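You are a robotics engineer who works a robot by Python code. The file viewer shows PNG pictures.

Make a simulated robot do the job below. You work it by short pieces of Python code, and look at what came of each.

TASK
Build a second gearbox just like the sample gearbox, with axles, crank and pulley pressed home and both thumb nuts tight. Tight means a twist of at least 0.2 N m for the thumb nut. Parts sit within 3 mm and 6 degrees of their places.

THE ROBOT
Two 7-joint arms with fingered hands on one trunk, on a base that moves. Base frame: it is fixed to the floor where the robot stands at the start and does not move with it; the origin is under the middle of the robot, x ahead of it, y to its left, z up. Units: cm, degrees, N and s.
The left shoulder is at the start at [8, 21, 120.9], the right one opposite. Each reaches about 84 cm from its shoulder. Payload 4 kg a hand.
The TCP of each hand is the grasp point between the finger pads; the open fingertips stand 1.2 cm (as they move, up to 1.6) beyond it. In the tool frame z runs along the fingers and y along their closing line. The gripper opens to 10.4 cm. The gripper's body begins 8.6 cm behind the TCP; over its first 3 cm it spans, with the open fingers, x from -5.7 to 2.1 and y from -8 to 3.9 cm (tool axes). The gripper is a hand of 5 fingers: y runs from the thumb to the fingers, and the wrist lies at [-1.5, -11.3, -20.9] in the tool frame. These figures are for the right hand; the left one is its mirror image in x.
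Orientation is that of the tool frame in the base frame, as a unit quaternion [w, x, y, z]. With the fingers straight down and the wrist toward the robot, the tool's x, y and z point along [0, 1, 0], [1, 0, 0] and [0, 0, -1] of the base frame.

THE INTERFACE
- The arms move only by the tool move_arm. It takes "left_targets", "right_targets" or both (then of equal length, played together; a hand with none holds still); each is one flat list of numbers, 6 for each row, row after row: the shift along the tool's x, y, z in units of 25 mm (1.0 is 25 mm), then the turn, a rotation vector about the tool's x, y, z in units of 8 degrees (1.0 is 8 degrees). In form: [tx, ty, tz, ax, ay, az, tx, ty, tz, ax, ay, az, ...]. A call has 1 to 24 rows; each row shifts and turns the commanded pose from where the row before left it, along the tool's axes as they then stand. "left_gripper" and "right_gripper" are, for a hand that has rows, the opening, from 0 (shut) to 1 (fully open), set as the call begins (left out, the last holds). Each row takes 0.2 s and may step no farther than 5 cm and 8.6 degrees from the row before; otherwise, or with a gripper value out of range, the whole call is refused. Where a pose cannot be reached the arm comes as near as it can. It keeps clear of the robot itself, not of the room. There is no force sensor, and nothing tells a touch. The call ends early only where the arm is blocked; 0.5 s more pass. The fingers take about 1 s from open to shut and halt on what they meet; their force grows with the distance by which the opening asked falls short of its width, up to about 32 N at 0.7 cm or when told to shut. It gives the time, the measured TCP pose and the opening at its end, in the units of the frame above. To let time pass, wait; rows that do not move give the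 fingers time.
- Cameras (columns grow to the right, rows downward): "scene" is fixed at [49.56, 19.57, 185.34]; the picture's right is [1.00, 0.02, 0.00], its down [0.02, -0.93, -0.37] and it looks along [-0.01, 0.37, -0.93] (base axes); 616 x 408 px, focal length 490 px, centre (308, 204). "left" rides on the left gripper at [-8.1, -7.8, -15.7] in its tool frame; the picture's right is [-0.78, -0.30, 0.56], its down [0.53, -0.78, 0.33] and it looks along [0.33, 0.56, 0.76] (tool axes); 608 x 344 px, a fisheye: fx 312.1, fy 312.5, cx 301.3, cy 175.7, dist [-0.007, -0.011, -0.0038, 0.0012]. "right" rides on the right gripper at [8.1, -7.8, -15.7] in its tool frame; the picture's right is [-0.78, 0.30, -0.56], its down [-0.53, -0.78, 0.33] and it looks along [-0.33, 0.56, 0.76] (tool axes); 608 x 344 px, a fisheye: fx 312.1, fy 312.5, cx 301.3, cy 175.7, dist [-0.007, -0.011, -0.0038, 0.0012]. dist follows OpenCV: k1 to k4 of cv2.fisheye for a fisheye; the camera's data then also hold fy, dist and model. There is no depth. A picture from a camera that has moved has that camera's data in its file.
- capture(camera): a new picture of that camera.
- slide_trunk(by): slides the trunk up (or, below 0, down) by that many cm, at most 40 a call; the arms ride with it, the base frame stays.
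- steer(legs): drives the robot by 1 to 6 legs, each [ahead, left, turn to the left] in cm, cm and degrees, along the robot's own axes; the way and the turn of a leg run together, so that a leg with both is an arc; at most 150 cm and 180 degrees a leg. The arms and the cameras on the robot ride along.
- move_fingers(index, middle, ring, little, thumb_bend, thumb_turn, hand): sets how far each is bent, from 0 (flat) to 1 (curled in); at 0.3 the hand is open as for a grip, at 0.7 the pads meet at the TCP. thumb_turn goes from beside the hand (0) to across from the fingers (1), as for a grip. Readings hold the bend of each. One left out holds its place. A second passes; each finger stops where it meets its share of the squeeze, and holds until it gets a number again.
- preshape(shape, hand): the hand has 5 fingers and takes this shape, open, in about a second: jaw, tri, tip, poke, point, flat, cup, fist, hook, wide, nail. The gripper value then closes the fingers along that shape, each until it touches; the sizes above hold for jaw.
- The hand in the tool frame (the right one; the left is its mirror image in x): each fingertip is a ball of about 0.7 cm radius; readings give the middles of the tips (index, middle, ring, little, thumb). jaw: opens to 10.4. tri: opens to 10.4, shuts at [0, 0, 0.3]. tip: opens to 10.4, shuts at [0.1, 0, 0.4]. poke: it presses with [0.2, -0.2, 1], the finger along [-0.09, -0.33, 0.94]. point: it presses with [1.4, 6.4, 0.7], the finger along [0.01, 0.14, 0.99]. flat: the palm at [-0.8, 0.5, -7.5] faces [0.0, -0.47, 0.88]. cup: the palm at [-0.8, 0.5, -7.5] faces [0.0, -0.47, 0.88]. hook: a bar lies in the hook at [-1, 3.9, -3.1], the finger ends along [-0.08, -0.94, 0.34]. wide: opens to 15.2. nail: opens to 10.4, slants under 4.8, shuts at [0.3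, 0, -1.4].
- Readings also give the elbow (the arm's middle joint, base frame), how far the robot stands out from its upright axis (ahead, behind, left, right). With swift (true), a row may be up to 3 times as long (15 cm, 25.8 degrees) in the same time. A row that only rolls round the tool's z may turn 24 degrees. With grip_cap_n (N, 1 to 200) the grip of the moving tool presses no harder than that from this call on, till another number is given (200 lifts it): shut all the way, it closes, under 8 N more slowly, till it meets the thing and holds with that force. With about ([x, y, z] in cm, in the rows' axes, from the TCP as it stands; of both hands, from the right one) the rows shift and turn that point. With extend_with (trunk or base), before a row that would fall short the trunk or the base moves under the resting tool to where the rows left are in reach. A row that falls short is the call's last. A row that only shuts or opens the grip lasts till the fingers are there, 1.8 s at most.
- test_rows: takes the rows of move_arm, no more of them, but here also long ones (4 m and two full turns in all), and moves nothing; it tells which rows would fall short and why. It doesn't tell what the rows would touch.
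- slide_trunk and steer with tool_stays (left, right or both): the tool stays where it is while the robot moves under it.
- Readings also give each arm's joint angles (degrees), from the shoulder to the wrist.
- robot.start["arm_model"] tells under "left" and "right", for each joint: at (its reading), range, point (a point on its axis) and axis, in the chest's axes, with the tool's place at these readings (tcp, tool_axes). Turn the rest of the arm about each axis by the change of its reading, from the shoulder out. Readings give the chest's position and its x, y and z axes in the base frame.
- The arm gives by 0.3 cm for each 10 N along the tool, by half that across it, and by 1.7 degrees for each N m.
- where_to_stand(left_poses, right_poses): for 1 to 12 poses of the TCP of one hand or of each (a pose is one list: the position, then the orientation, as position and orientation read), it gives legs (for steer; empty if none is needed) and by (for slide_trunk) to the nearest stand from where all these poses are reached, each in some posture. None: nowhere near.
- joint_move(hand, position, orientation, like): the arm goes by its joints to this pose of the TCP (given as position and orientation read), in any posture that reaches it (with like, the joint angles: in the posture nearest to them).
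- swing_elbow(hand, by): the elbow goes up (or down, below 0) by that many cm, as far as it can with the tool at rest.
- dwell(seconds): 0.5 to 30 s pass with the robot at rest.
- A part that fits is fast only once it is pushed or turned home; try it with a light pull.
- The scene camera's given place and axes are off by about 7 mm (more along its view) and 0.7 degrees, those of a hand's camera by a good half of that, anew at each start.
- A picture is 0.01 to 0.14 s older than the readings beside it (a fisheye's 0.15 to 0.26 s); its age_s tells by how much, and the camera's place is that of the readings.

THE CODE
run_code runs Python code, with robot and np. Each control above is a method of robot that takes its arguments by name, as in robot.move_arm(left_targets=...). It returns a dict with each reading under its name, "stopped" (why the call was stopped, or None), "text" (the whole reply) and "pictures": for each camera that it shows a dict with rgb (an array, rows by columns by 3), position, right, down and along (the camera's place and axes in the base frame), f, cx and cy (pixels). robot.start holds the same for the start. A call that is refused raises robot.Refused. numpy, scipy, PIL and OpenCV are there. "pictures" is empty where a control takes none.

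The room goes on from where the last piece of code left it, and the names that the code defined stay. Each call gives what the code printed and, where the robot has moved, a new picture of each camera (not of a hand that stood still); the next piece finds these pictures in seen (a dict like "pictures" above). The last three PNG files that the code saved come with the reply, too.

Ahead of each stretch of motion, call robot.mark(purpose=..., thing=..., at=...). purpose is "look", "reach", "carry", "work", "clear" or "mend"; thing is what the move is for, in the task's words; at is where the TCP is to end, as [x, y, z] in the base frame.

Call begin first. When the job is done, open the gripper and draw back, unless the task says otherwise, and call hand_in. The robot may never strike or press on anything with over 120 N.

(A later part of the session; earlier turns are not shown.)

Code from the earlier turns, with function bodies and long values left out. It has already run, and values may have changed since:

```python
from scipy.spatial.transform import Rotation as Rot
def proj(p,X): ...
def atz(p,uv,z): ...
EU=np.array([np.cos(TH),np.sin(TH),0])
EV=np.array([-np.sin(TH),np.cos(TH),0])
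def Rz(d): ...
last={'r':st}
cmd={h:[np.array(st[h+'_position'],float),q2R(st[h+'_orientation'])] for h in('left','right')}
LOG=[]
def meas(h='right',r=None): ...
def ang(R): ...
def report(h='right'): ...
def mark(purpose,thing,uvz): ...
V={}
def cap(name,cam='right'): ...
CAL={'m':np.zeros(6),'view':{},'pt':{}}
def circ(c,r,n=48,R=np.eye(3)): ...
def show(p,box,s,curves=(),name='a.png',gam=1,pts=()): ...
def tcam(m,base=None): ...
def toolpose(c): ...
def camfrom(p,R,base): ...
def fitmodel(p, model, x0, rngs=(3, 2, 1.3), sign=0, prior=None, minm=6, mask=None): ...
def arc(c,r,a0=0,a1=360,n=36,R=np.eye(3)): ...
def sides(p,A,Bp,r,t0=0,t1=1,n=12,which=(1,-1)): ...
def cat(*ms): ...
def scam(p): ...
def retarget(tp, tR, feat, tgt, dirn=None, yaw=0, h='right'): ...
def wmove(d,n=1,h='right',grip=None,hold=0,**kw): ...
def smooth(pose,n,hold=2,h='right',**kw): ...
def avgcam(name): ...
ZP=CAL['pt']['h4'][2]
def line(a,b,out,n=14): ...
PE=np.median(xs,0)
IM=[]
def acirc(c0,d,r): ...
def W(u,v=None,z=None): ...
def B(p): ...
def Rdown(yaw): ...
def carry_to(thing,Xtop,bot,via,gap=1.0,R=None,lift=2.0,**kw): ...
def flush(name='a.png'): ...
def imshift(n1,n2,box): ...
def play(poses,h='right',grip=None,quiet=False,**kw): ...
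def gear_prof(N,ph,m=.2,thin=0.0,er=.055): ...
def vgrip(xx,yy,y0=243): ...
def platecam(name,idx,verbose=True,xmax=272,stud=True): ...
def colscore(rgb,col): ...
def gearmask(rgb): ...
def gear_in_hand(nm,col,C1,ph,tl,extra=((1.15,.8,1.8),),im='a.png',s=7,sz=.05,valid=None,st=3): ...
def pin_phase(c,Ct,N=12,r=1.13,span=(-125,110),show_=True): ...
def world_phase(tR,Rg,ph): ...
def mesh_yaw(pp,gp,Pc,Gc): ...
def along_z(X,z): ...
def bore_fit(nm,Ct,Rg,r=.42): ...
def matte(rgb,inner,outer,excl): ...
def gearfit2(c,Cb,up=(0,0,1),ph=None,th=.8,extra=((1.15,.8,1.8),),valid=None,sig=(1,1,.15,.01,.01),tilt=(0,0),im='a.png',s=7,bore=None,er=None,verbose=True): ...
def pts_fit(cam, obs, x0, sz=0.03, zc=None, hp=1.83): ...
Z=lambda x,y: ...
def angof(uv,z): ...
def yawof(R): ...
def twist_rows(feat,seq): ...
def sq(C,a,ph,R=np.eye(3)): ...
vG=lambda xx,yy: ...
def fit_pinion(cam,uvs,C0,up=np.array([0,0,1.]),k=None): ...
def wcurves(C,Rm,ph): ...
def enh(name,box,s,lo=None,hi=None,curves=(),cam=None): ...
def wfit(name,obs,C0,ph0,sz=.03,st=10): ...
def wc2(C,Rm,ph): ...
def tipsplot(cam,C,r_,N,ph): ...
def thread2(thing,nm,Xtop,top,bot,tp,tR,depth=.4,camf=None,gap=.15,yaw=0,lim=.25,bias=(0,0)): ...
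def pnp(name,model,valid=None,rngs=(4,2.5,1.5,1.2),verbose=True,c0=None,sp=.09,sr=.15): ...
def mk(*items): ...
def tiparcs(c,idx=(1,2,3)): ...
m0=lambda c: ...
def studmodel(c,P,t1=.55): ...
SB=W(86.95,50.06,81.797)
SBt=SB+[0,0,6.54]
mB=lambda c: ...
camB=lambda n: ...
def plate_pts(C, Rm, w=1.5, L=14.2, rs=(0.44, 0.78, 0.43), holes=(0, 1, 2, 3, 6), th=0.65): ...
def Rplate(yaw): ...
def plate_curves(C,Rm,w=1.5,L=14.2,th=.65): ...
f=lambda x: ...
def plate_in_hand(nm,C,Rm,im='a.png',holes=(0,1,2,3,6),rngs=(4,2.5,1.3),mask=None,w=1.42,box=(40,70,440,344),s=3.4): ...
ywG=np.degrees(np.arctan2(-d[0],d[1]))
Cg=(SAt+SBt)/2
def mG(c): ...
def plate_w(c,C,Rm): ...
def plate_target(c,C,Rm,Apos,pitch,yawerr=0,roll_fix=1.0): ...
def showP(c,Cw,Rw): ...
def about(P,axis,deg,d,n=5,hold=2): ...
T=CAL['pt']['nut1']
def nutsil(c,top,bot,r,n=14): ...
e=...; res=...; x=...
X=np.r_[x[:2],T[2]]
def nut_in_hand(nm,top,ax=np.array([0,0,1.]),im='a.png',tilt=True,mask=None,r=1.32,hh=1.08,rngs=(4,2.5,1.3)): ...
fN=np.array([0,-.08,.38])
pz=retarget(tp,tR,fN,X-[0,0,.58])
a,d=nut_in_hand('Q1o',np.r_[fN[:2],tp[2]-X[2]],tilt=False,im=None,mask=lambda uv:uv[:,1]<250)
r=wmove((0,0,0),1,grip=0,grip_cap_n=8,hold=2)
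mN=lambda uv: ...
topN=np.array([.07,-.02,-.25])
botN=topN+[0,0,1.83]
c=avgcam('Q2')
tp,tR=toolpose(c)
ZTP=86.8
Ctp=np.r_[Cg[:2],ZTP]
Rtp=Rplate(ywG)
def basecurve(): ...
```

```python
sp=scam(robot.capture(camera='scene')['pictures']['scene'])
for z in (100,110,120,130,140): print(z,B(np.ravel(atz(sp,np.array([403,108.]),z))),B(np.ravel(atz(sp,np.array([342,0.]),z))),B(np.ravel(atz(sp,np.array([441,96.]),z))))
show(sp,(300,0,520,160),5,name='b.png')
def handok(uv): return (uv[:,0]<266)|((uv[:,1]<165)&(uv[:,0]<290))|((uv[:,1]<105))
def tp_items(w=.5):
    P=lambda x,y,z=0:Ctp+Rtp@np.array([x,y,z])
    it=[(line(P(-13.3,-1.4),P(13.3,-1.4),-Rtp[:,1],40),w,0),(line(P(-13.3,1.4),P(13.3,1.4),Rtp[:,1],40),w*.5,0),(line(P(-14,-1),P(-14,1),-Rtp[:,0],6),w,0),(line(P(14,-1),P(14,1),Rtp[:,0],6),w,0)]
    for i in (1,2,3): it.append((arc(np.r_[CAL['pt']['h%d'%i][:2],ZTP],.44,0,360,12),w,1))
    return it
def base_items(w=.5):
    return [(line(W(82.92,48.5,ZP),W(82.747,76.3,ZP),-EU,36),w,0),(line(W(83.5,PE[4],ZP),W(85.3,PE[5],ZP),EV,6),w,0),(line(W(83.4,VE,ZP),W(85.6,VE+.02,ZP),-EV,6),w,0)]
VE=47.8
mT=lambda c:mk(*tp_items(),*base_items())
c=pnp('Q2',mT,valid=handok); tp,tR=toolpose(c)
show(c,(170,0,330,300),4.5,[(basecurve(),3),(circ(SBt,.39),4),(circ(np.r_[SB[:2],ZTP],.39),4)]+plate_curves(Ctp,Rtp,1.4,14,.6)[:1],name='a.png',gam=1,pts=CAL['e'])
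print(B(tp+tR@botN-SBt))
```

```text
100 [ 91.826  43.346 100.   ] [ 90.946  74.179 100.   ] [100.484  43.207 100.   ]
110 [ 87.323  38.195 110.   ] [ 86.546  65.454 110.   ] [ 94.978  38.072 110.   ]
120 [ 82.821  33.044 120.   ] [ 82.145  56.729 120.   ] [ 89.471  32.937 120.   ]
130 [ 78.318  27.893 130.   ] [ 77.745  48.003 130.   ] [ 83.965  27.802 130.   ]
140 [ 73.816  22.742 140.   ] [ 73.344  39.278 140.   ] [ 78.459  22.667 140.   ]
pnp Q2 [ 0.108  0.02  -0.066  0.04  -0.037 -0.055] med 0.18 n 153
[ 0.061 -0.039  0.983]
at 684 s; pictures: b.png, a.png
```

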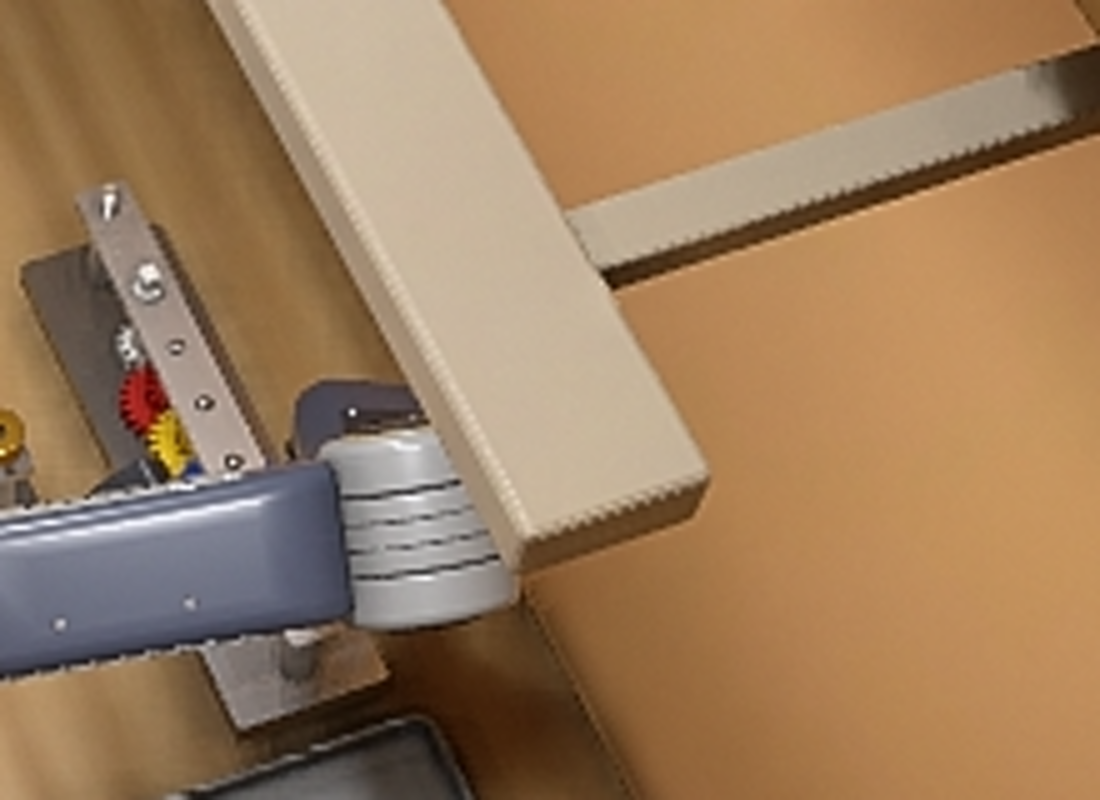

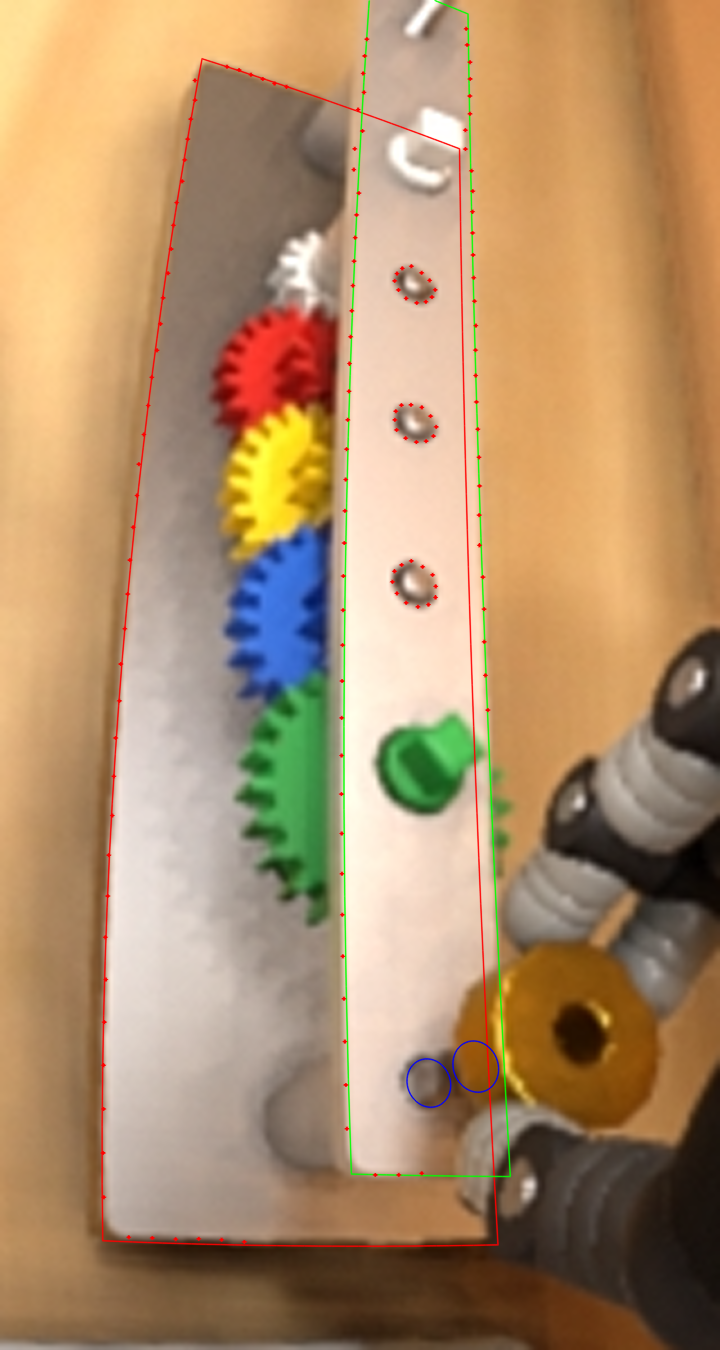

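```python
for z in (125,130,135): print(z,B(np.ravel(atz(sp,np.array([520,14.]),z))))
def nutfit(nm,top,ax=np.array([0,0,1.]),im='a.png',st=.03,r=1.31,hh=1.08):
    q=tcam(CAL['m'],V[nm]); a_=q['rgb'].astype(float); s_=np.clip(255-((a_[...,0]+a_[...,1])/2-a_[...,2])/(a_.mean(2)+25)*200,0,255)
    qs=dict(q); qs['rgb']=np.repeat(s_[...,None],3,2).astype(np.uint8)
    def tb(x):
        a=np.r_[x[:2],top[2]]; d=np.r_[x[2:4],1.]; return a,a+hh*d/np.linalg.norm(d)
    x0=np.r_[top[:2],ax[:2]/ax[2]]
    x,e,res=fitmodel(qs,lambda x:nutsil(q,*tb(x),r,20),x0,sign=1,rngs=(4,2.5,1.5),mask=lambda uv:~((uv[:,1]>244)&(uv[:,0]<304)),prior=lambda x:(x-x0)[2:]/st)
    a,b=tb(x); d=(b-a)/hh
    xb,eb,rb=fitmodel(q,lambda x:arc(np.r_[x,top[2]],.39,0,360,20),a[:2],sign=1,minm=5)
    print('nut top',a,'axis',d,'bore',xb,'res %.2f n %d'%(res,len(e)))
    o=show(q,(255,195,335,275),10,[acirc(a,d,r),acirc(a,d,.39),acirc(b,d,r)],im,pts=np.vstack([e,eb]),gam=.7)
    if im is None: IM.append(o)
    return a,d
nutfit('Q1',topN,im=None); a,d=nutfit('Q2',topN,im=None); flush()
```

```text
125 [105.53   39.793 125.   ]
130 [101.241  36.457 130.   ]
135 [ 96.953  33.12  135.   ]
nut top [ 0.074 -0.021 -0.25 ] axis [-0.002 -0.103  0.995] bore [ 0.129 -0.137] res 0.13 n 35
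nut top [ 0.076  0.031 -0.25 ] axis [-0.008 -0.202  0.979] bore [ 0.111 -0.069] res 0.27 n 34
at 684 s; pictures: a.png
```

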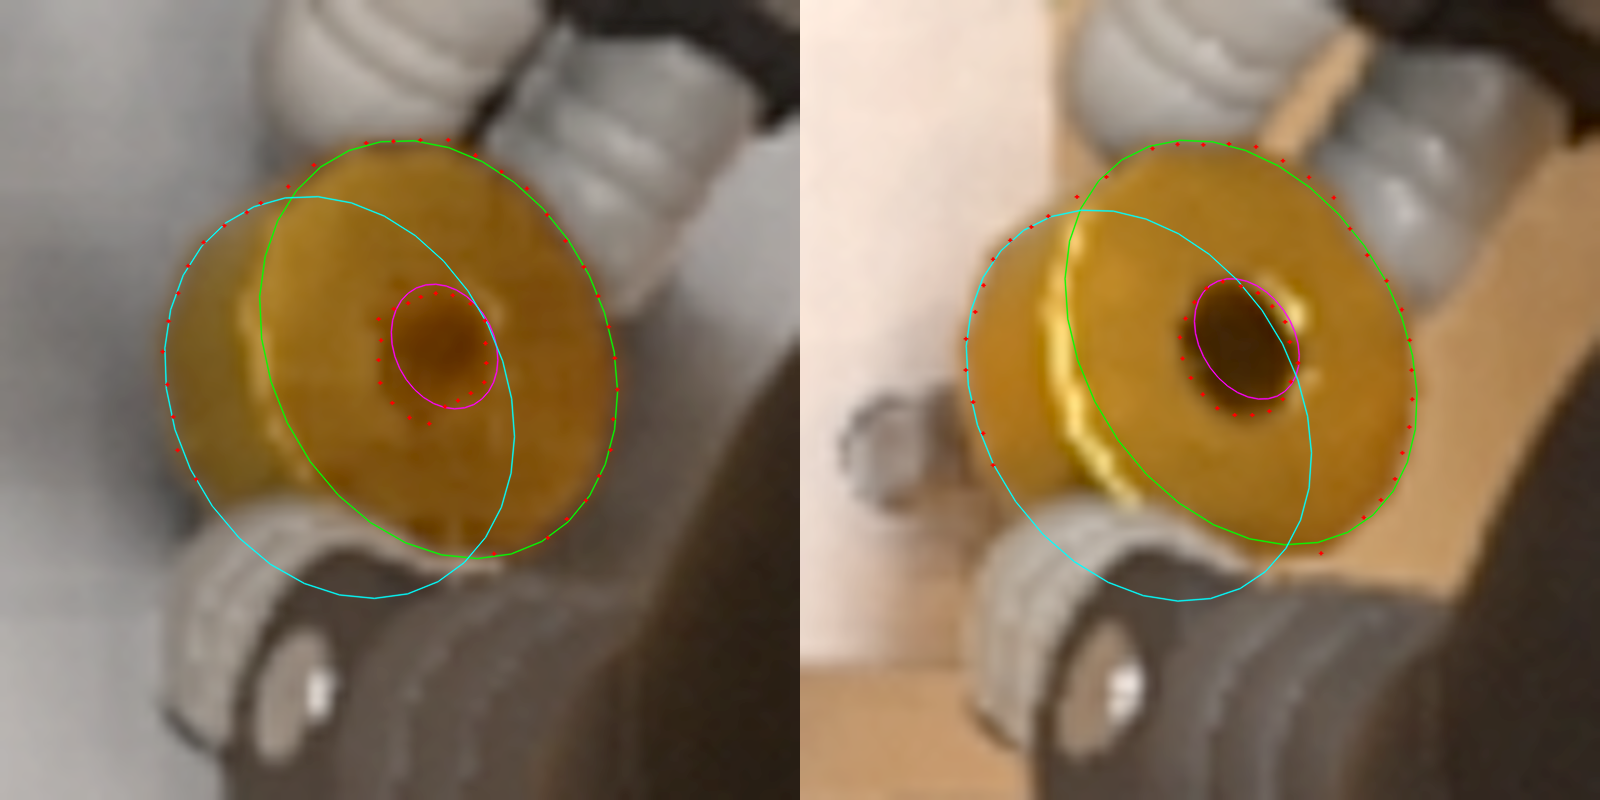

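```python
topN=np.array([.10,-.06,-.25]); botN=topN+[0,0,1.83]
camT=lambda n:pnp(n,mT,valid=handok)
c,tp,tR,ok=thread2('thumb nut','Q3',SBt,topN,botN,tp,tR,camf=camT,depth=.4)
nutfit('Q3b',topN,st=.002)
```

```text
pnp Q3a [ 0.009  0.007  0.051  0.008 -0.019 -0.023] med 0.17 n 150
at tip [-0.014  0.046 -0.036] tilt [ 0.215 -0.048]
t=686.9 right uvz [87.009 50.061 89.63 ] err [ 0.164 -0.21   0.11 ] rot err [ 0.191 -0.074 -0.322] gap 1.86 stopped None
[0.96, 1.56, 0.41] [0.04, -1.95, 0.34]
pnp Q3b [-0.055 -0.032  0.131  0.048 -0.084 -0.025] med 0.19 n 148
in [-0.039  0.041 -0.382]
nut top [ 0.066 -0.123 -0.25 ] axis [-0. -0.  1.] bore [ 0.101 -0.131] res 0.45 n 34
at 687 s; pictures: scene, right, a.png
```

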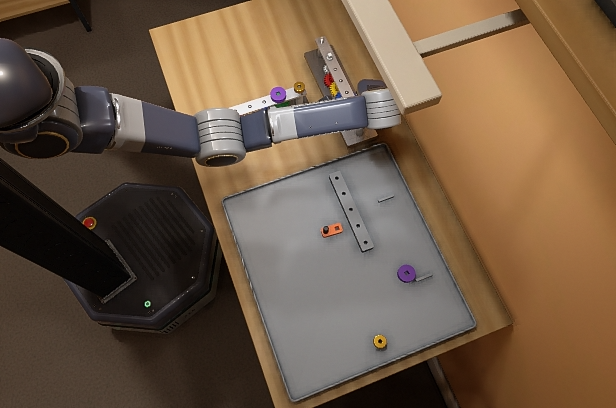

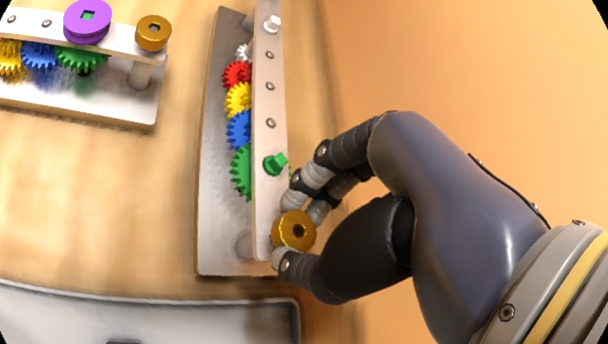

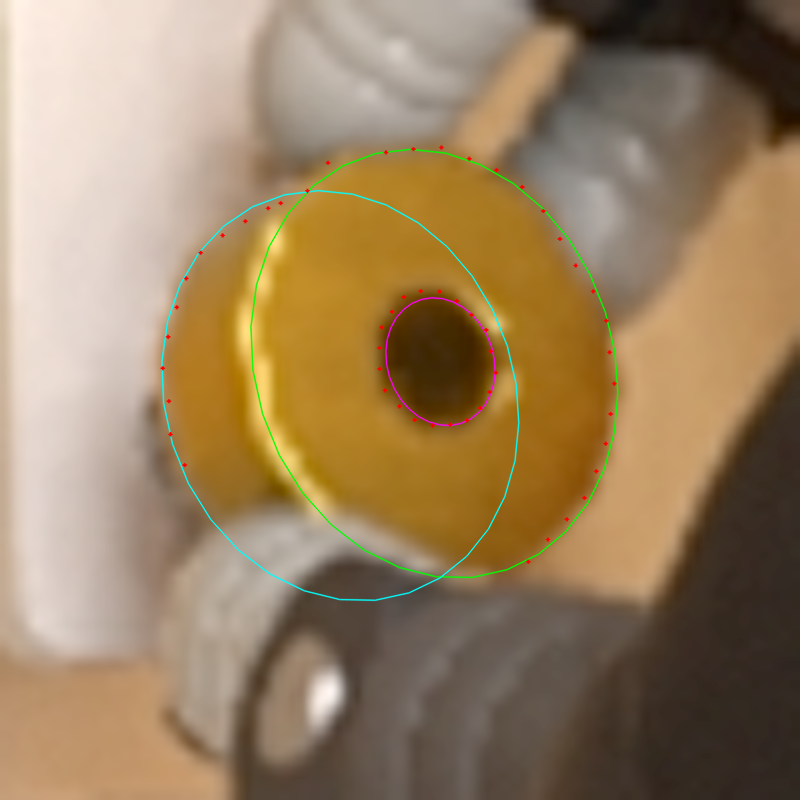

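```python
topN=np.array([.10,-.12,-.25]); botN=topN+[0,0,1.83]
mark('carry','thumb nut',B(cmd['right'][0])-[0,0,.4])
r=smooth((cmd['right'][0]+W(0,0,-.4),cmd['right'][1]),3,hold=2); print(r['right_fingertips'])
cap('Q4'); c=camT('Q4'); tp,tR=toolpose(c); print(B(tp+tR@botN-SBt)); nutfit('Q4',topN,st=.002); print(imshift('Q3b','Q4',(272,212,318,246)))
```

```text
t=688.0 right uvz [86.868 50.032 89.14 ] err [ 0.023 -0.24   0.02 ] rot err [ 0.191 -0.074 -0.322] gap 1.92 stopped None
[[0.93, 1.64, 0.41], [-0.93, 1.56, 0.43], [-2.47, -0.39, -6.46], [-3.7, -0.58, -7.0], [0.04, -1.95, 0.34]]
pnp Q4 [ 0.084 -0.019  0.035  0.036  0.04  -0.012] med 0.17 n 145
[-0.113 -0.036 -0.695]
nut top [ 0.089 -0.085 -0.25 ] axis [-0. -0.  1.] bore [ 0.111 -0.103] res 0.41 n 35
[ 0.067 -0.558]
at 688 s; pictures: scene, right, a.png
```

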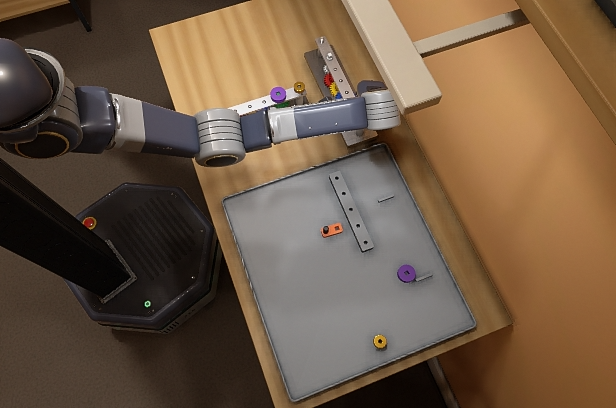

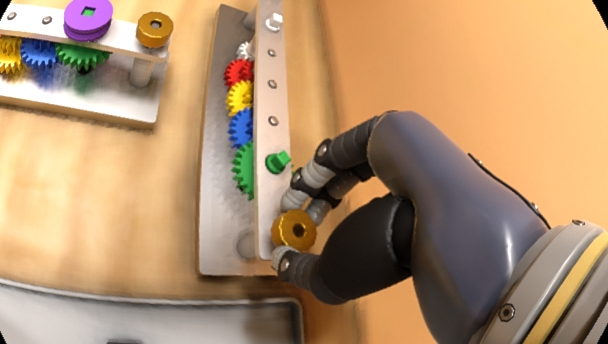

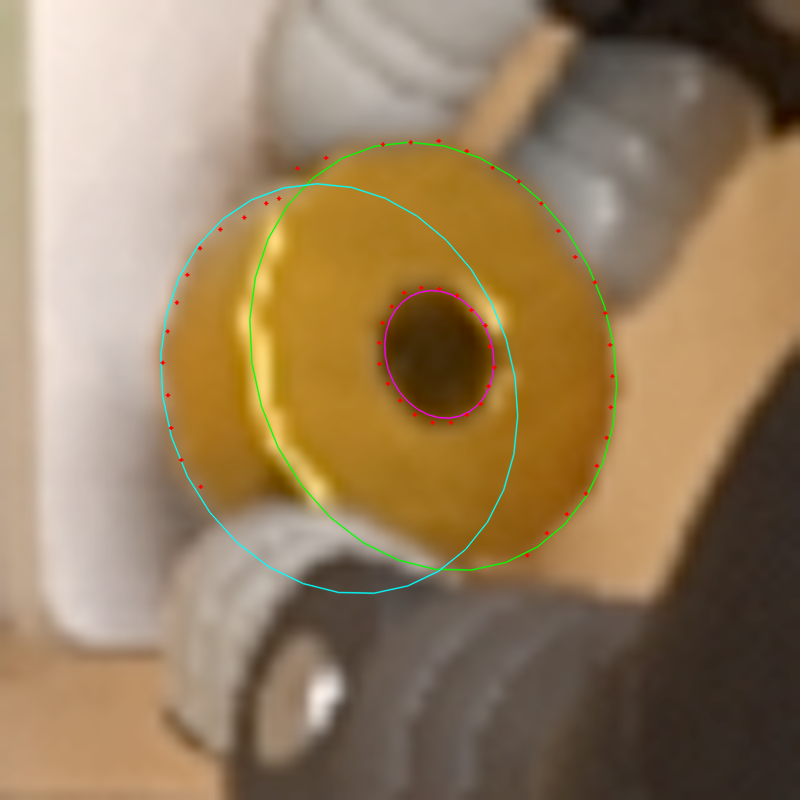

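```python
mark('carry','thumb nut',B(cmd['right'][0])-[0,0,.55])
r=smooth((cmd['right'][0]+W(.05,0,-.55),cmd['right'][1]),3,hold=2); print(r['right_fingertips'])
cap('Q5'); c=camT('Q5'); tp,tR=toolpose(c); print(B(tp+tR@botN-SBt)); nutfit('Q5',topN,st=.002); print(imshift('Q4','Q5',(272,212,318,246)))
```

```text
t=689.5 right uvz [87.033 50.041 88.85 ] err [ 0.139 -0.231  0.28 ] rot err [ 0.25  -0.225 -0.321] gap 1.89 stopped None
[[0.93, 1.64, 0.41], [-0.86, 1.5, 0.27], [-2.47, -0.39, -6.46], [-3.7, -0.58, -7.0], [0.04, -1.95, 0.34]]
pnp Q5 [-0.004 -0.013  0.13   0.026 -0.053 -0.015] med 0.17 n 133
[-0.019 -0.045 -1.15 ]
nut top [ 0.043 -0.065 -0.25 ] axis [-0. -0.  1.] bore [ 0.054 -0.072] res 0.32 n 35
[ 0.665 -0.099]
at 689 s; pictures: scene, right, a.png
```

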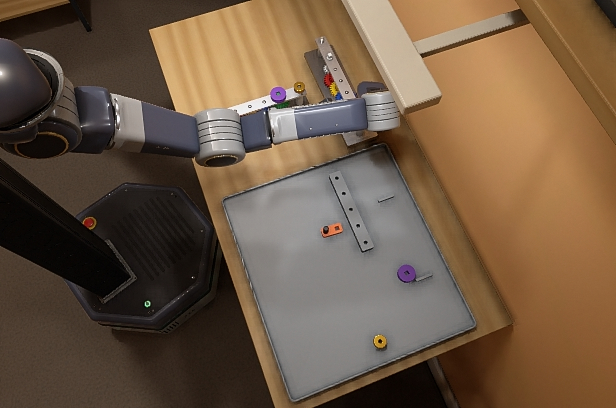

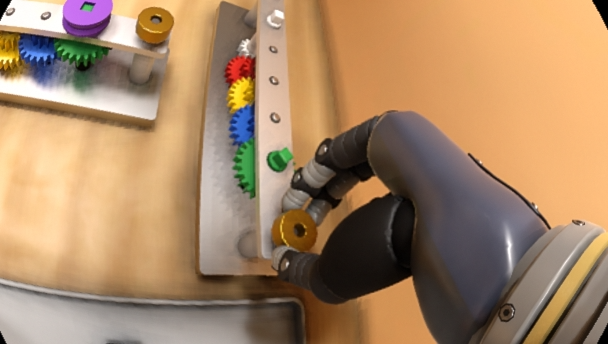

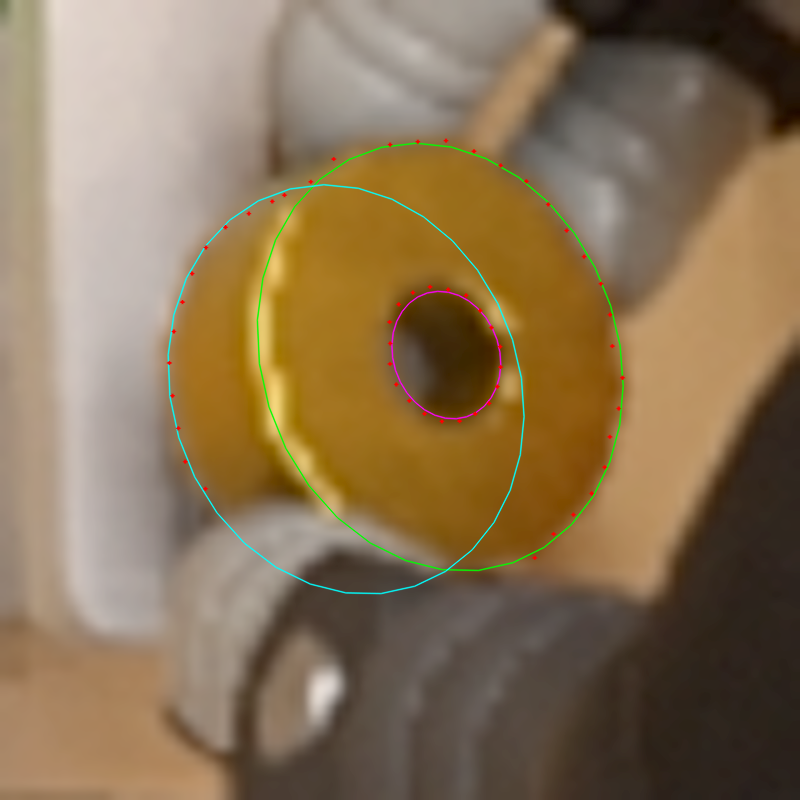

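```python
def turn_rows(feat,deg,dz=0,w=8.0,d=(0,0)):
    p0,R0=cmd['right']; X=p0+R0@feat; n=1
    while True:
        v=np.array([min(w,3.5*(i+.7),3.5*(n-i-.3)) for i in range(n)])
        if v.sum()>=abs(deg): break
        n+=1
    s=np.cumsum(v)/v.sum(); out=[]
    for t_ in s:
        R=Rz(deg*t_)@R0; out.append((X+W(d[0]*t_,d[1]*t_,dz*t_)-R@feat,R))
    return out
topN=np.array([.08,-.1,-.25]); botN=topN+[0,0,1.83]
ps=turn_rows(topN,-130,-.03); mark('work','thumb nut',B(ps[-1][0])); r=play(ps+[ps[-1]]*2); print(r['right_fingertips'])
cap('Q6'); c=avgcam('Q6'); tp,tR=toolpose(c); print(B(tp+tR@botN-SBt)); nutfit('Q6',topN,st=.002)
show(c,(100,120,400,344),4,[(basecurve(),3),(circ(SBt,.39),4)]+plate_curves(Ctp,Rtp,1.4,14,.6)[:1],name='b.png',gam=.9)
```

```text
t=693.8 right uvz [86.912 50.035 88.76 ] err [ 0.165 -0.055  0.22 ] rot err [-0.089 -0.256 -0.332] gap 2.03 stopped None
[[0.93, 1.64, 0.41], [-0.86, 1.5, 0.27], [-2.47, -0.39, -6.46], [-3.7, -0.58, -7.0], [0.08, -1.8, 0.3]]
[-0.033  0.088 -1.123]
nut top [ 0.128  0.029 -0.25 ] axis [-0. -0.  1.] bore [0.175 0.022] res 0.39 n 35
at 694 s; pictures: scene, right, a.png, b.png
```

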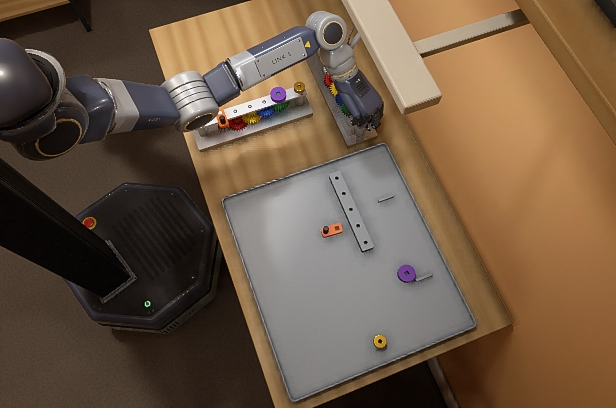

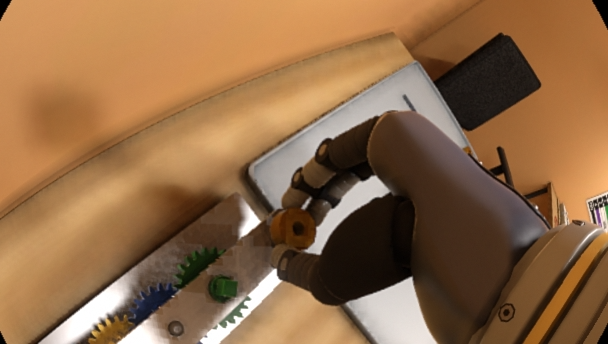

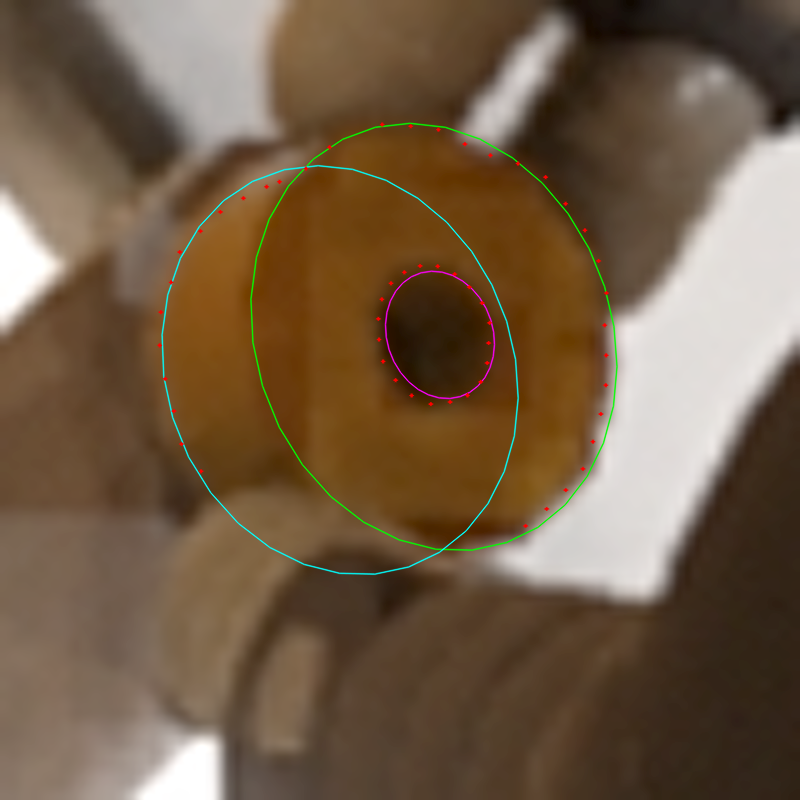

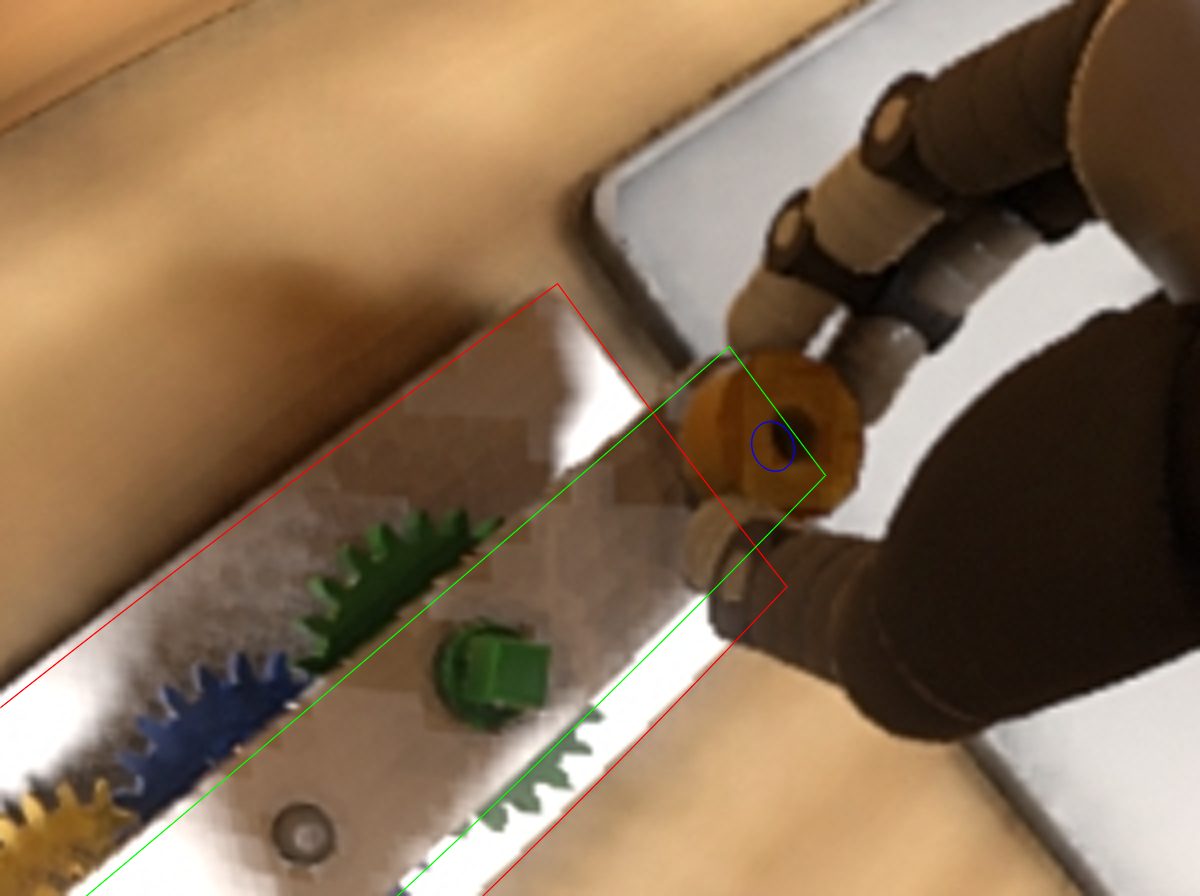

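```python
def nut_height(nm,S,c=None,z0=88.9,show_=True):
    c=c or camT(nm)
    x,e,res=fitmodel(c,lambda x:arc(np.r_[S[:2]+x[1:3],x[0]],x[3],0,360,24),[z0,0,0,.39],sign=1,minm=5,rngs=(4,2.5,1.3),prior=lambda x:np.r_[x[1:3]/.004,(x[3]-.39)/.01])
    print(nm,'nut top z %.3f'%x[0],x[1:],'res %.2f'%res)
    if show_: u,v=proj(c,np.r_[S[:2],x[0]])[0]; show(c,(u-45,v-40,u+35,v+40),10,[circ(np.r_[S[:2],x[0]],.39),circ(np.r_[S[:2],x[0]],1.3),circ(np.r_[S[:2],x[0]-1.15],1.3),circ(np.r_[S[:2],ZTP],.75)],pts=e,gam=.75)
    return x[0]
nut_height('Q5',SBt,CAL['C']['Q5'],show_=False)
ps=turn_rows(topN,130,0); mark('reach','thumb nut',B(ps[-1][0])); r=play([tuple(cmd['right'])]+ps+[ps[-1]]*2,grip=.35); print(r['right_fingertips'])
cap('Q7'); nut_height('Q7',SBt)
```

```text
Q5 nut top z 89.047 [ 0.    -0.001  0.406] res 0.18
t=699.2 right uvz [86.927 50.126 88.63 ] err [ 0.033 -0.145  0.09 ] rot err [ 0.506 -0.211 -0.321] gap 3.75 stopped None
[[0.88, 2.53, 0.4], [-0.94, 2.49, 0.43], [-2.54, -0.7, -5.52], [-3.59, -0.79, -6.19], [-0.01, -2.57, 0.27]]
pnp Q7 [ 0.04   0.089  0.044 -0.045 -0.031 -0.054] med 0.17 n 132
Q7 nut top z 88.999 [ 0.    -0.     0.415] res 0.10
at 699 s; pictures: scene, right, a.png
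```

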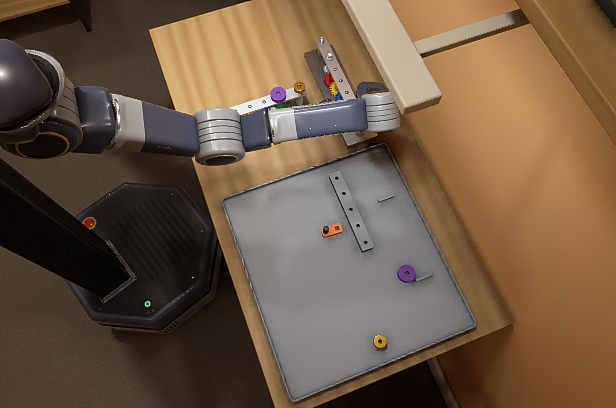

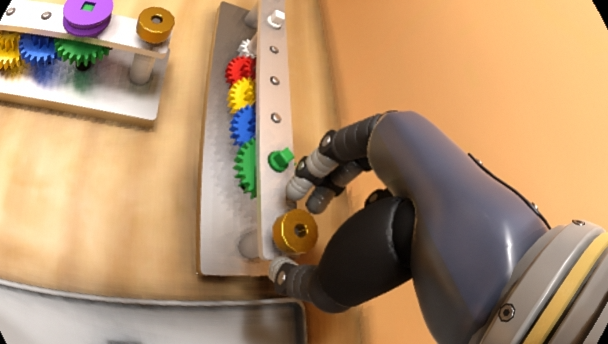

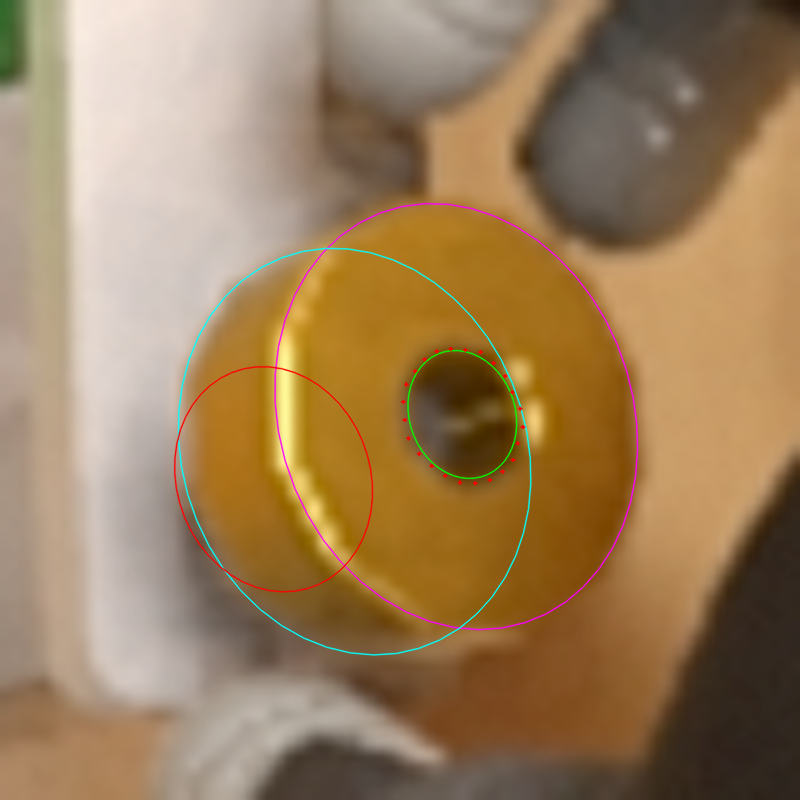

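```python
def yawcmd(): d=B(cmd['right'][1][:,1]); return np.degrees(np.arctan2(d[1],d[0]))
print(yawcmd(),B(cmd['right'][0]),B(cmd['right'][1][:,2]))
tp,tR=toolpose(CAL['C']['Q7']); print('nut in tool',tR.T@(np.r_[SBt[:2],89.0]-tp))
```

```text
64.99982620049286 [86.894 50.271 88.54 ] [ 0.003 -0.003 -1.   ]
nut in tool [ 0.049 -0.082 -0.335]
at 699 s; pictures: none, as the robot has not moved
```

```python
def roll(deg,w=16,acc=6,grip=None,lead=0,hold=0,dz=0,**kw):
    # deg>0: clockwise seen from above (tightening)
    n=1
    while True:
        v=np.array([min(w,acc*(i+.7),acc*(n-i-.3)) for i in range(n)])
        if v.sum()>=abs(deg): break
        n+=1
    v=v*deg/v.sum(); rows=[[0,0,-dz/2.5/lead,0,0,0]]*lead if lead else []
    rows+=[[0,0,0,0,0,float(a/8)] for a in v]+[[0]*6]*hold
    assert -80<yawcmd()-deg<80 and len(rows)<=24
    a={'right_targets':[float(x) for x in np.ravel(rows)]}
    if grip is not None: a['right_gripper']=float(grip)
    r=robot.move_arm(**a,**kw); last['r']=r; LOG.append(('right',None,r['text']))
    p,R=cmd['right']; cmd['right']=[p+R[:,2]*(-dz if lead else 0),R@Rot.from_euler('z',deg,degrees=True).as_matrix()]
    if r['stopped']: print('STOPPED',r['text']); raise RuntimeError('stopped')
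    return r
def stroke(nm,lo,hi,capn=10,dz=-.05,back=True,w=16):
    mark('work','thumb nut',B(cmd['right'][0]))
    r=roll(yawcmd()-lo,w=w,grip=0,lead=1,grip_cap_n=capn); g=r['right_finger_gap']; ft=r['right_fingertips']; e=B(meas()[0]-cmd['right'][0]); re=B(ang(meas()[1]@cmd['right'][1].T))
    print('t=%.1f gap %.2f'%(r['time_s'],g),'err',e,'rot',re,ft[0],ft[1],ft[4])
    if back:
        mark('reach','thumb nut',B(cmd['right'][0])+[0,0,dz])
        r=wmove((0,0,0),1,grip=.33,quiet=True)
        r=roll(lo-hi,w=21,acc=8,lead=1,dz=dz,hold=1); cap(nm)
    return r
for k in range(2):
    r=stroke('Q8_%d'%k,-72,68); report(); nut_height('Q8_%d'%k,SBt)
```

```text
t=702.6 gap 2.04 err [ 0.27  -0.306  0.08 ] rot [ 0.153 -0.505 -0.121] [0.85, 1.4, 0.36] [-0.88, 1.54, 0.44] [0.06, -1.88, 0.21]
t=706.5 right uvz [86.914 50.067 88.57 ] err [ 0.02  -0.204  0.08 ] rot err [ 0.048 -0.137 -0.229] gap 3.36 stopped None
pnp Q8_0 [ 0.046 -0.121  0.17  -0.614  0.421  1.217] med 0.20 n 133
Q8_0 nut top z 88.965 [ 0.    -0.     0.391] res 0.15
t=710.0 gap 1.86 err [ 0.079 -0.271  0.11 ] rot [-0.174 -0.035 -0.269] [0.86, 1.54, 0.32] [-0.91, 1.52, 0.33] [0.03, -1.86, 0.28]
t=714.6 right uvz [86.876 50.158 88.54 ] err [-0.019 -0.113  0.1  ] rot err [ 0.091 -0.031 -0.344] gap 3.49 stopped None
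pnp Q8_1 [ 0.092  0.08   0.001 -0.003 -0.002 -0.048] med 0.18 n 136
Q8_1 nut top z 88.911 [ 0.    -0.     0.408] res 0.13
at 715 s; pictures: scene, right, a.png
```

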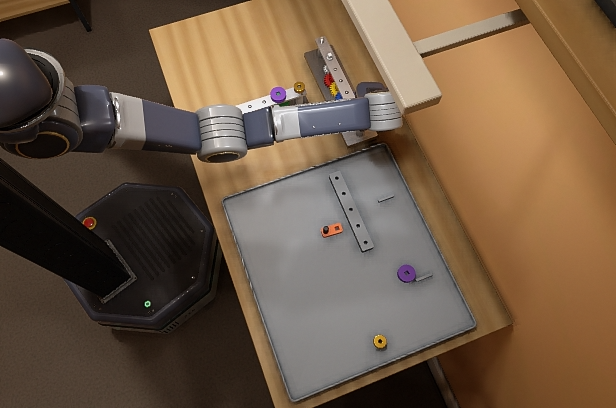

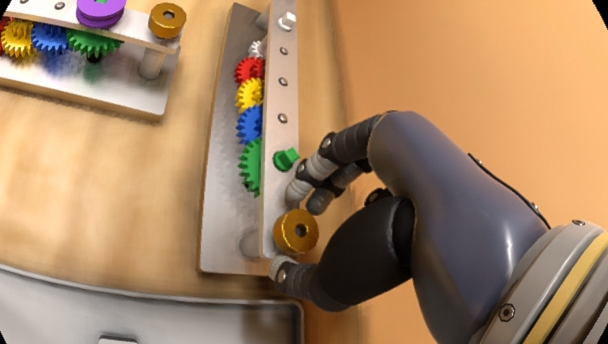

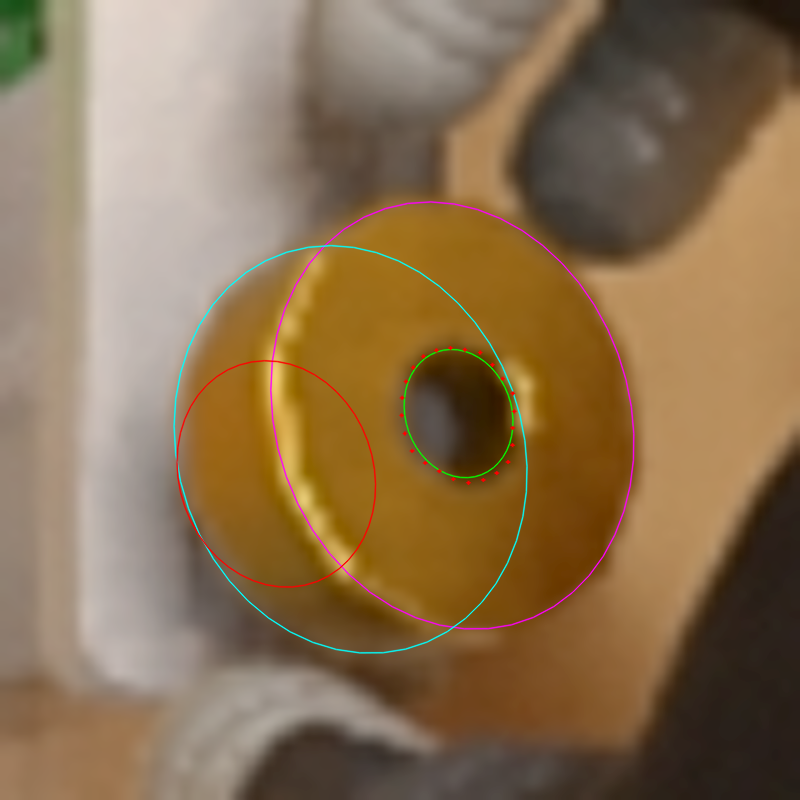

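```python
for k in range(2,6):
    r=stroke('Q8_%d'%k,-72,68,dz=-.045); nut_height('Q8_%d'%k,SBt)
report()
```

```text
t=718.2 gap 1.96 err [ 0.166 -0.296  0.04 ] rot [-0.08  -0.612 -0.229] [0.81, 1.41, 0.22] [-0.87, 1.69, 0.44] [-0.01, -1.7, 0.35]
pnp Q8_2 [-0.034  0.004  0.136 -0.076 -0.029  0.012] med 0.18 n 136
Q8_2 nut top z 88.854 [ 0.001 -0.001  0.411] res 0.23
t=726.3 gap 1.68 err [ 0.129 -0.28   0.185] rot [-0.186 -0.379 -0.376] [0.95, 1.39, 0.45] [-0.89, 1.55, 0.42] [0.12, -1.96, 0.31]
pnp Q8_3 [ 0.002  0.023  0.09  -0.    -0.006 -0.059] med 0.18 n 135
Q8_3 nut top z 88.832 [ 0.    -0.     0.415] res 0.10
t=734.5 gap 1.92 err [ 0.227 -0.277  0.17 ] rot [-0.072 -0.383 -0.376] [0.76, 1.35, 0.35] [-0.89, 1.52, 0.4] [0.15, -1.85, 0.17]
pnp Q8_4 [ 0.05  -0.046  0.186 -0.337 -0.003  0.03 ] med 0.19 n 135
Q8_4 nut top z 88.704 [ 0.    -0.     0.413] res 0.23
t=742.5 gap 1.99 err [ 0.095 -0.202  0.085] rot [ 0.276 -0.28  -0.376] [0.88, 1.37, 0.29] [-0.96, 1.53, 0.36] [0.11, -1.86, 0.24]
pnp Q8_5 [ 0.091 -0.15   0.071  0.154 -0.033 -0.639] med 0.70 n 57
Q8_5 nut top z 88.953 [-0.    0.    0.39] res 0.74
t=746.2 right uvz [86.903 49.932 88.45 ] err [ 0.007 -0.339  0.19 ] rot err [ 0.005 -0.243 -0.114] gap 3.59 stopped None
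at 746 s; pictures: scene, a.png
```

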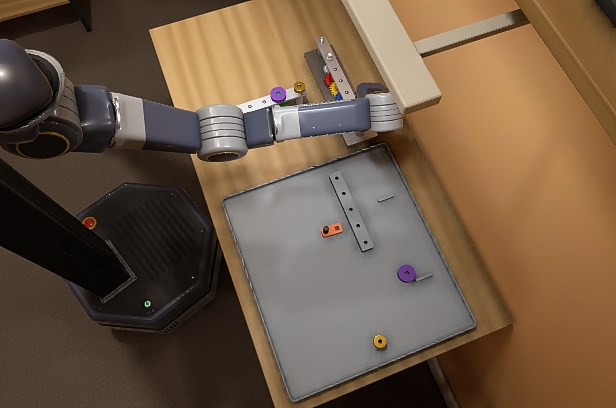

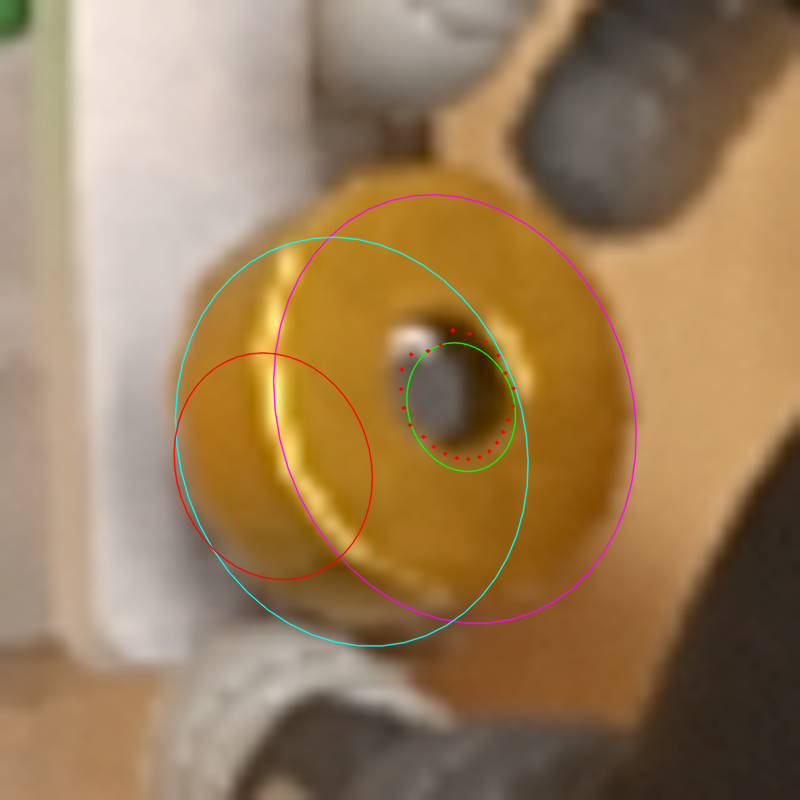

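```python
cap('Q9')
def camTw(n):
    c0=avgcam(n); best=None
    for a in (0,-2,-4,2):
        t_,R_=toolpose(c0); cc=camfrom(t_,Rz(a)@R_,V[n])
        c1=pnp(n,mT,valid=handok,c0=cc,rngs=(6,4,2.5,1.5,1.2),verbose=False,sp=.15,sr=.5); k=len(CAL['e'])
        if best is None or k>best[0]: best=(k,c1,a)
    CAL['C'][n]=best[1]; print(n,'n',best[0],'start',best[2]); return best[1]
for n_ in ('Q8_3','Q8_4','Q8_5','Q9'): nut_height(n_,SBt,camTw(n_),z0=88.75)
show(V['Q9'],(100,0,200,60),10,name='b.png')
```

```text
Q8_3 n 136 start 2
Q8_3 nut top z 88.829 [ 0.    -0.     0.411] res 0.16
Q8_4 n 134 start 0
Q8_4 nut top z 88.734 [ 0.    -0.     0.415] res 0.25
Q8_5 n 127 start -2
Q8_5 nut top z 88.722 [ 0.    -0.     0.417] res 0.25
Q9 n 127 start -2
Q9 nut top z 88.722 [ 0.    -0.     0.417] res 0.25
at 746 s; pictures: a.png, b.png
```

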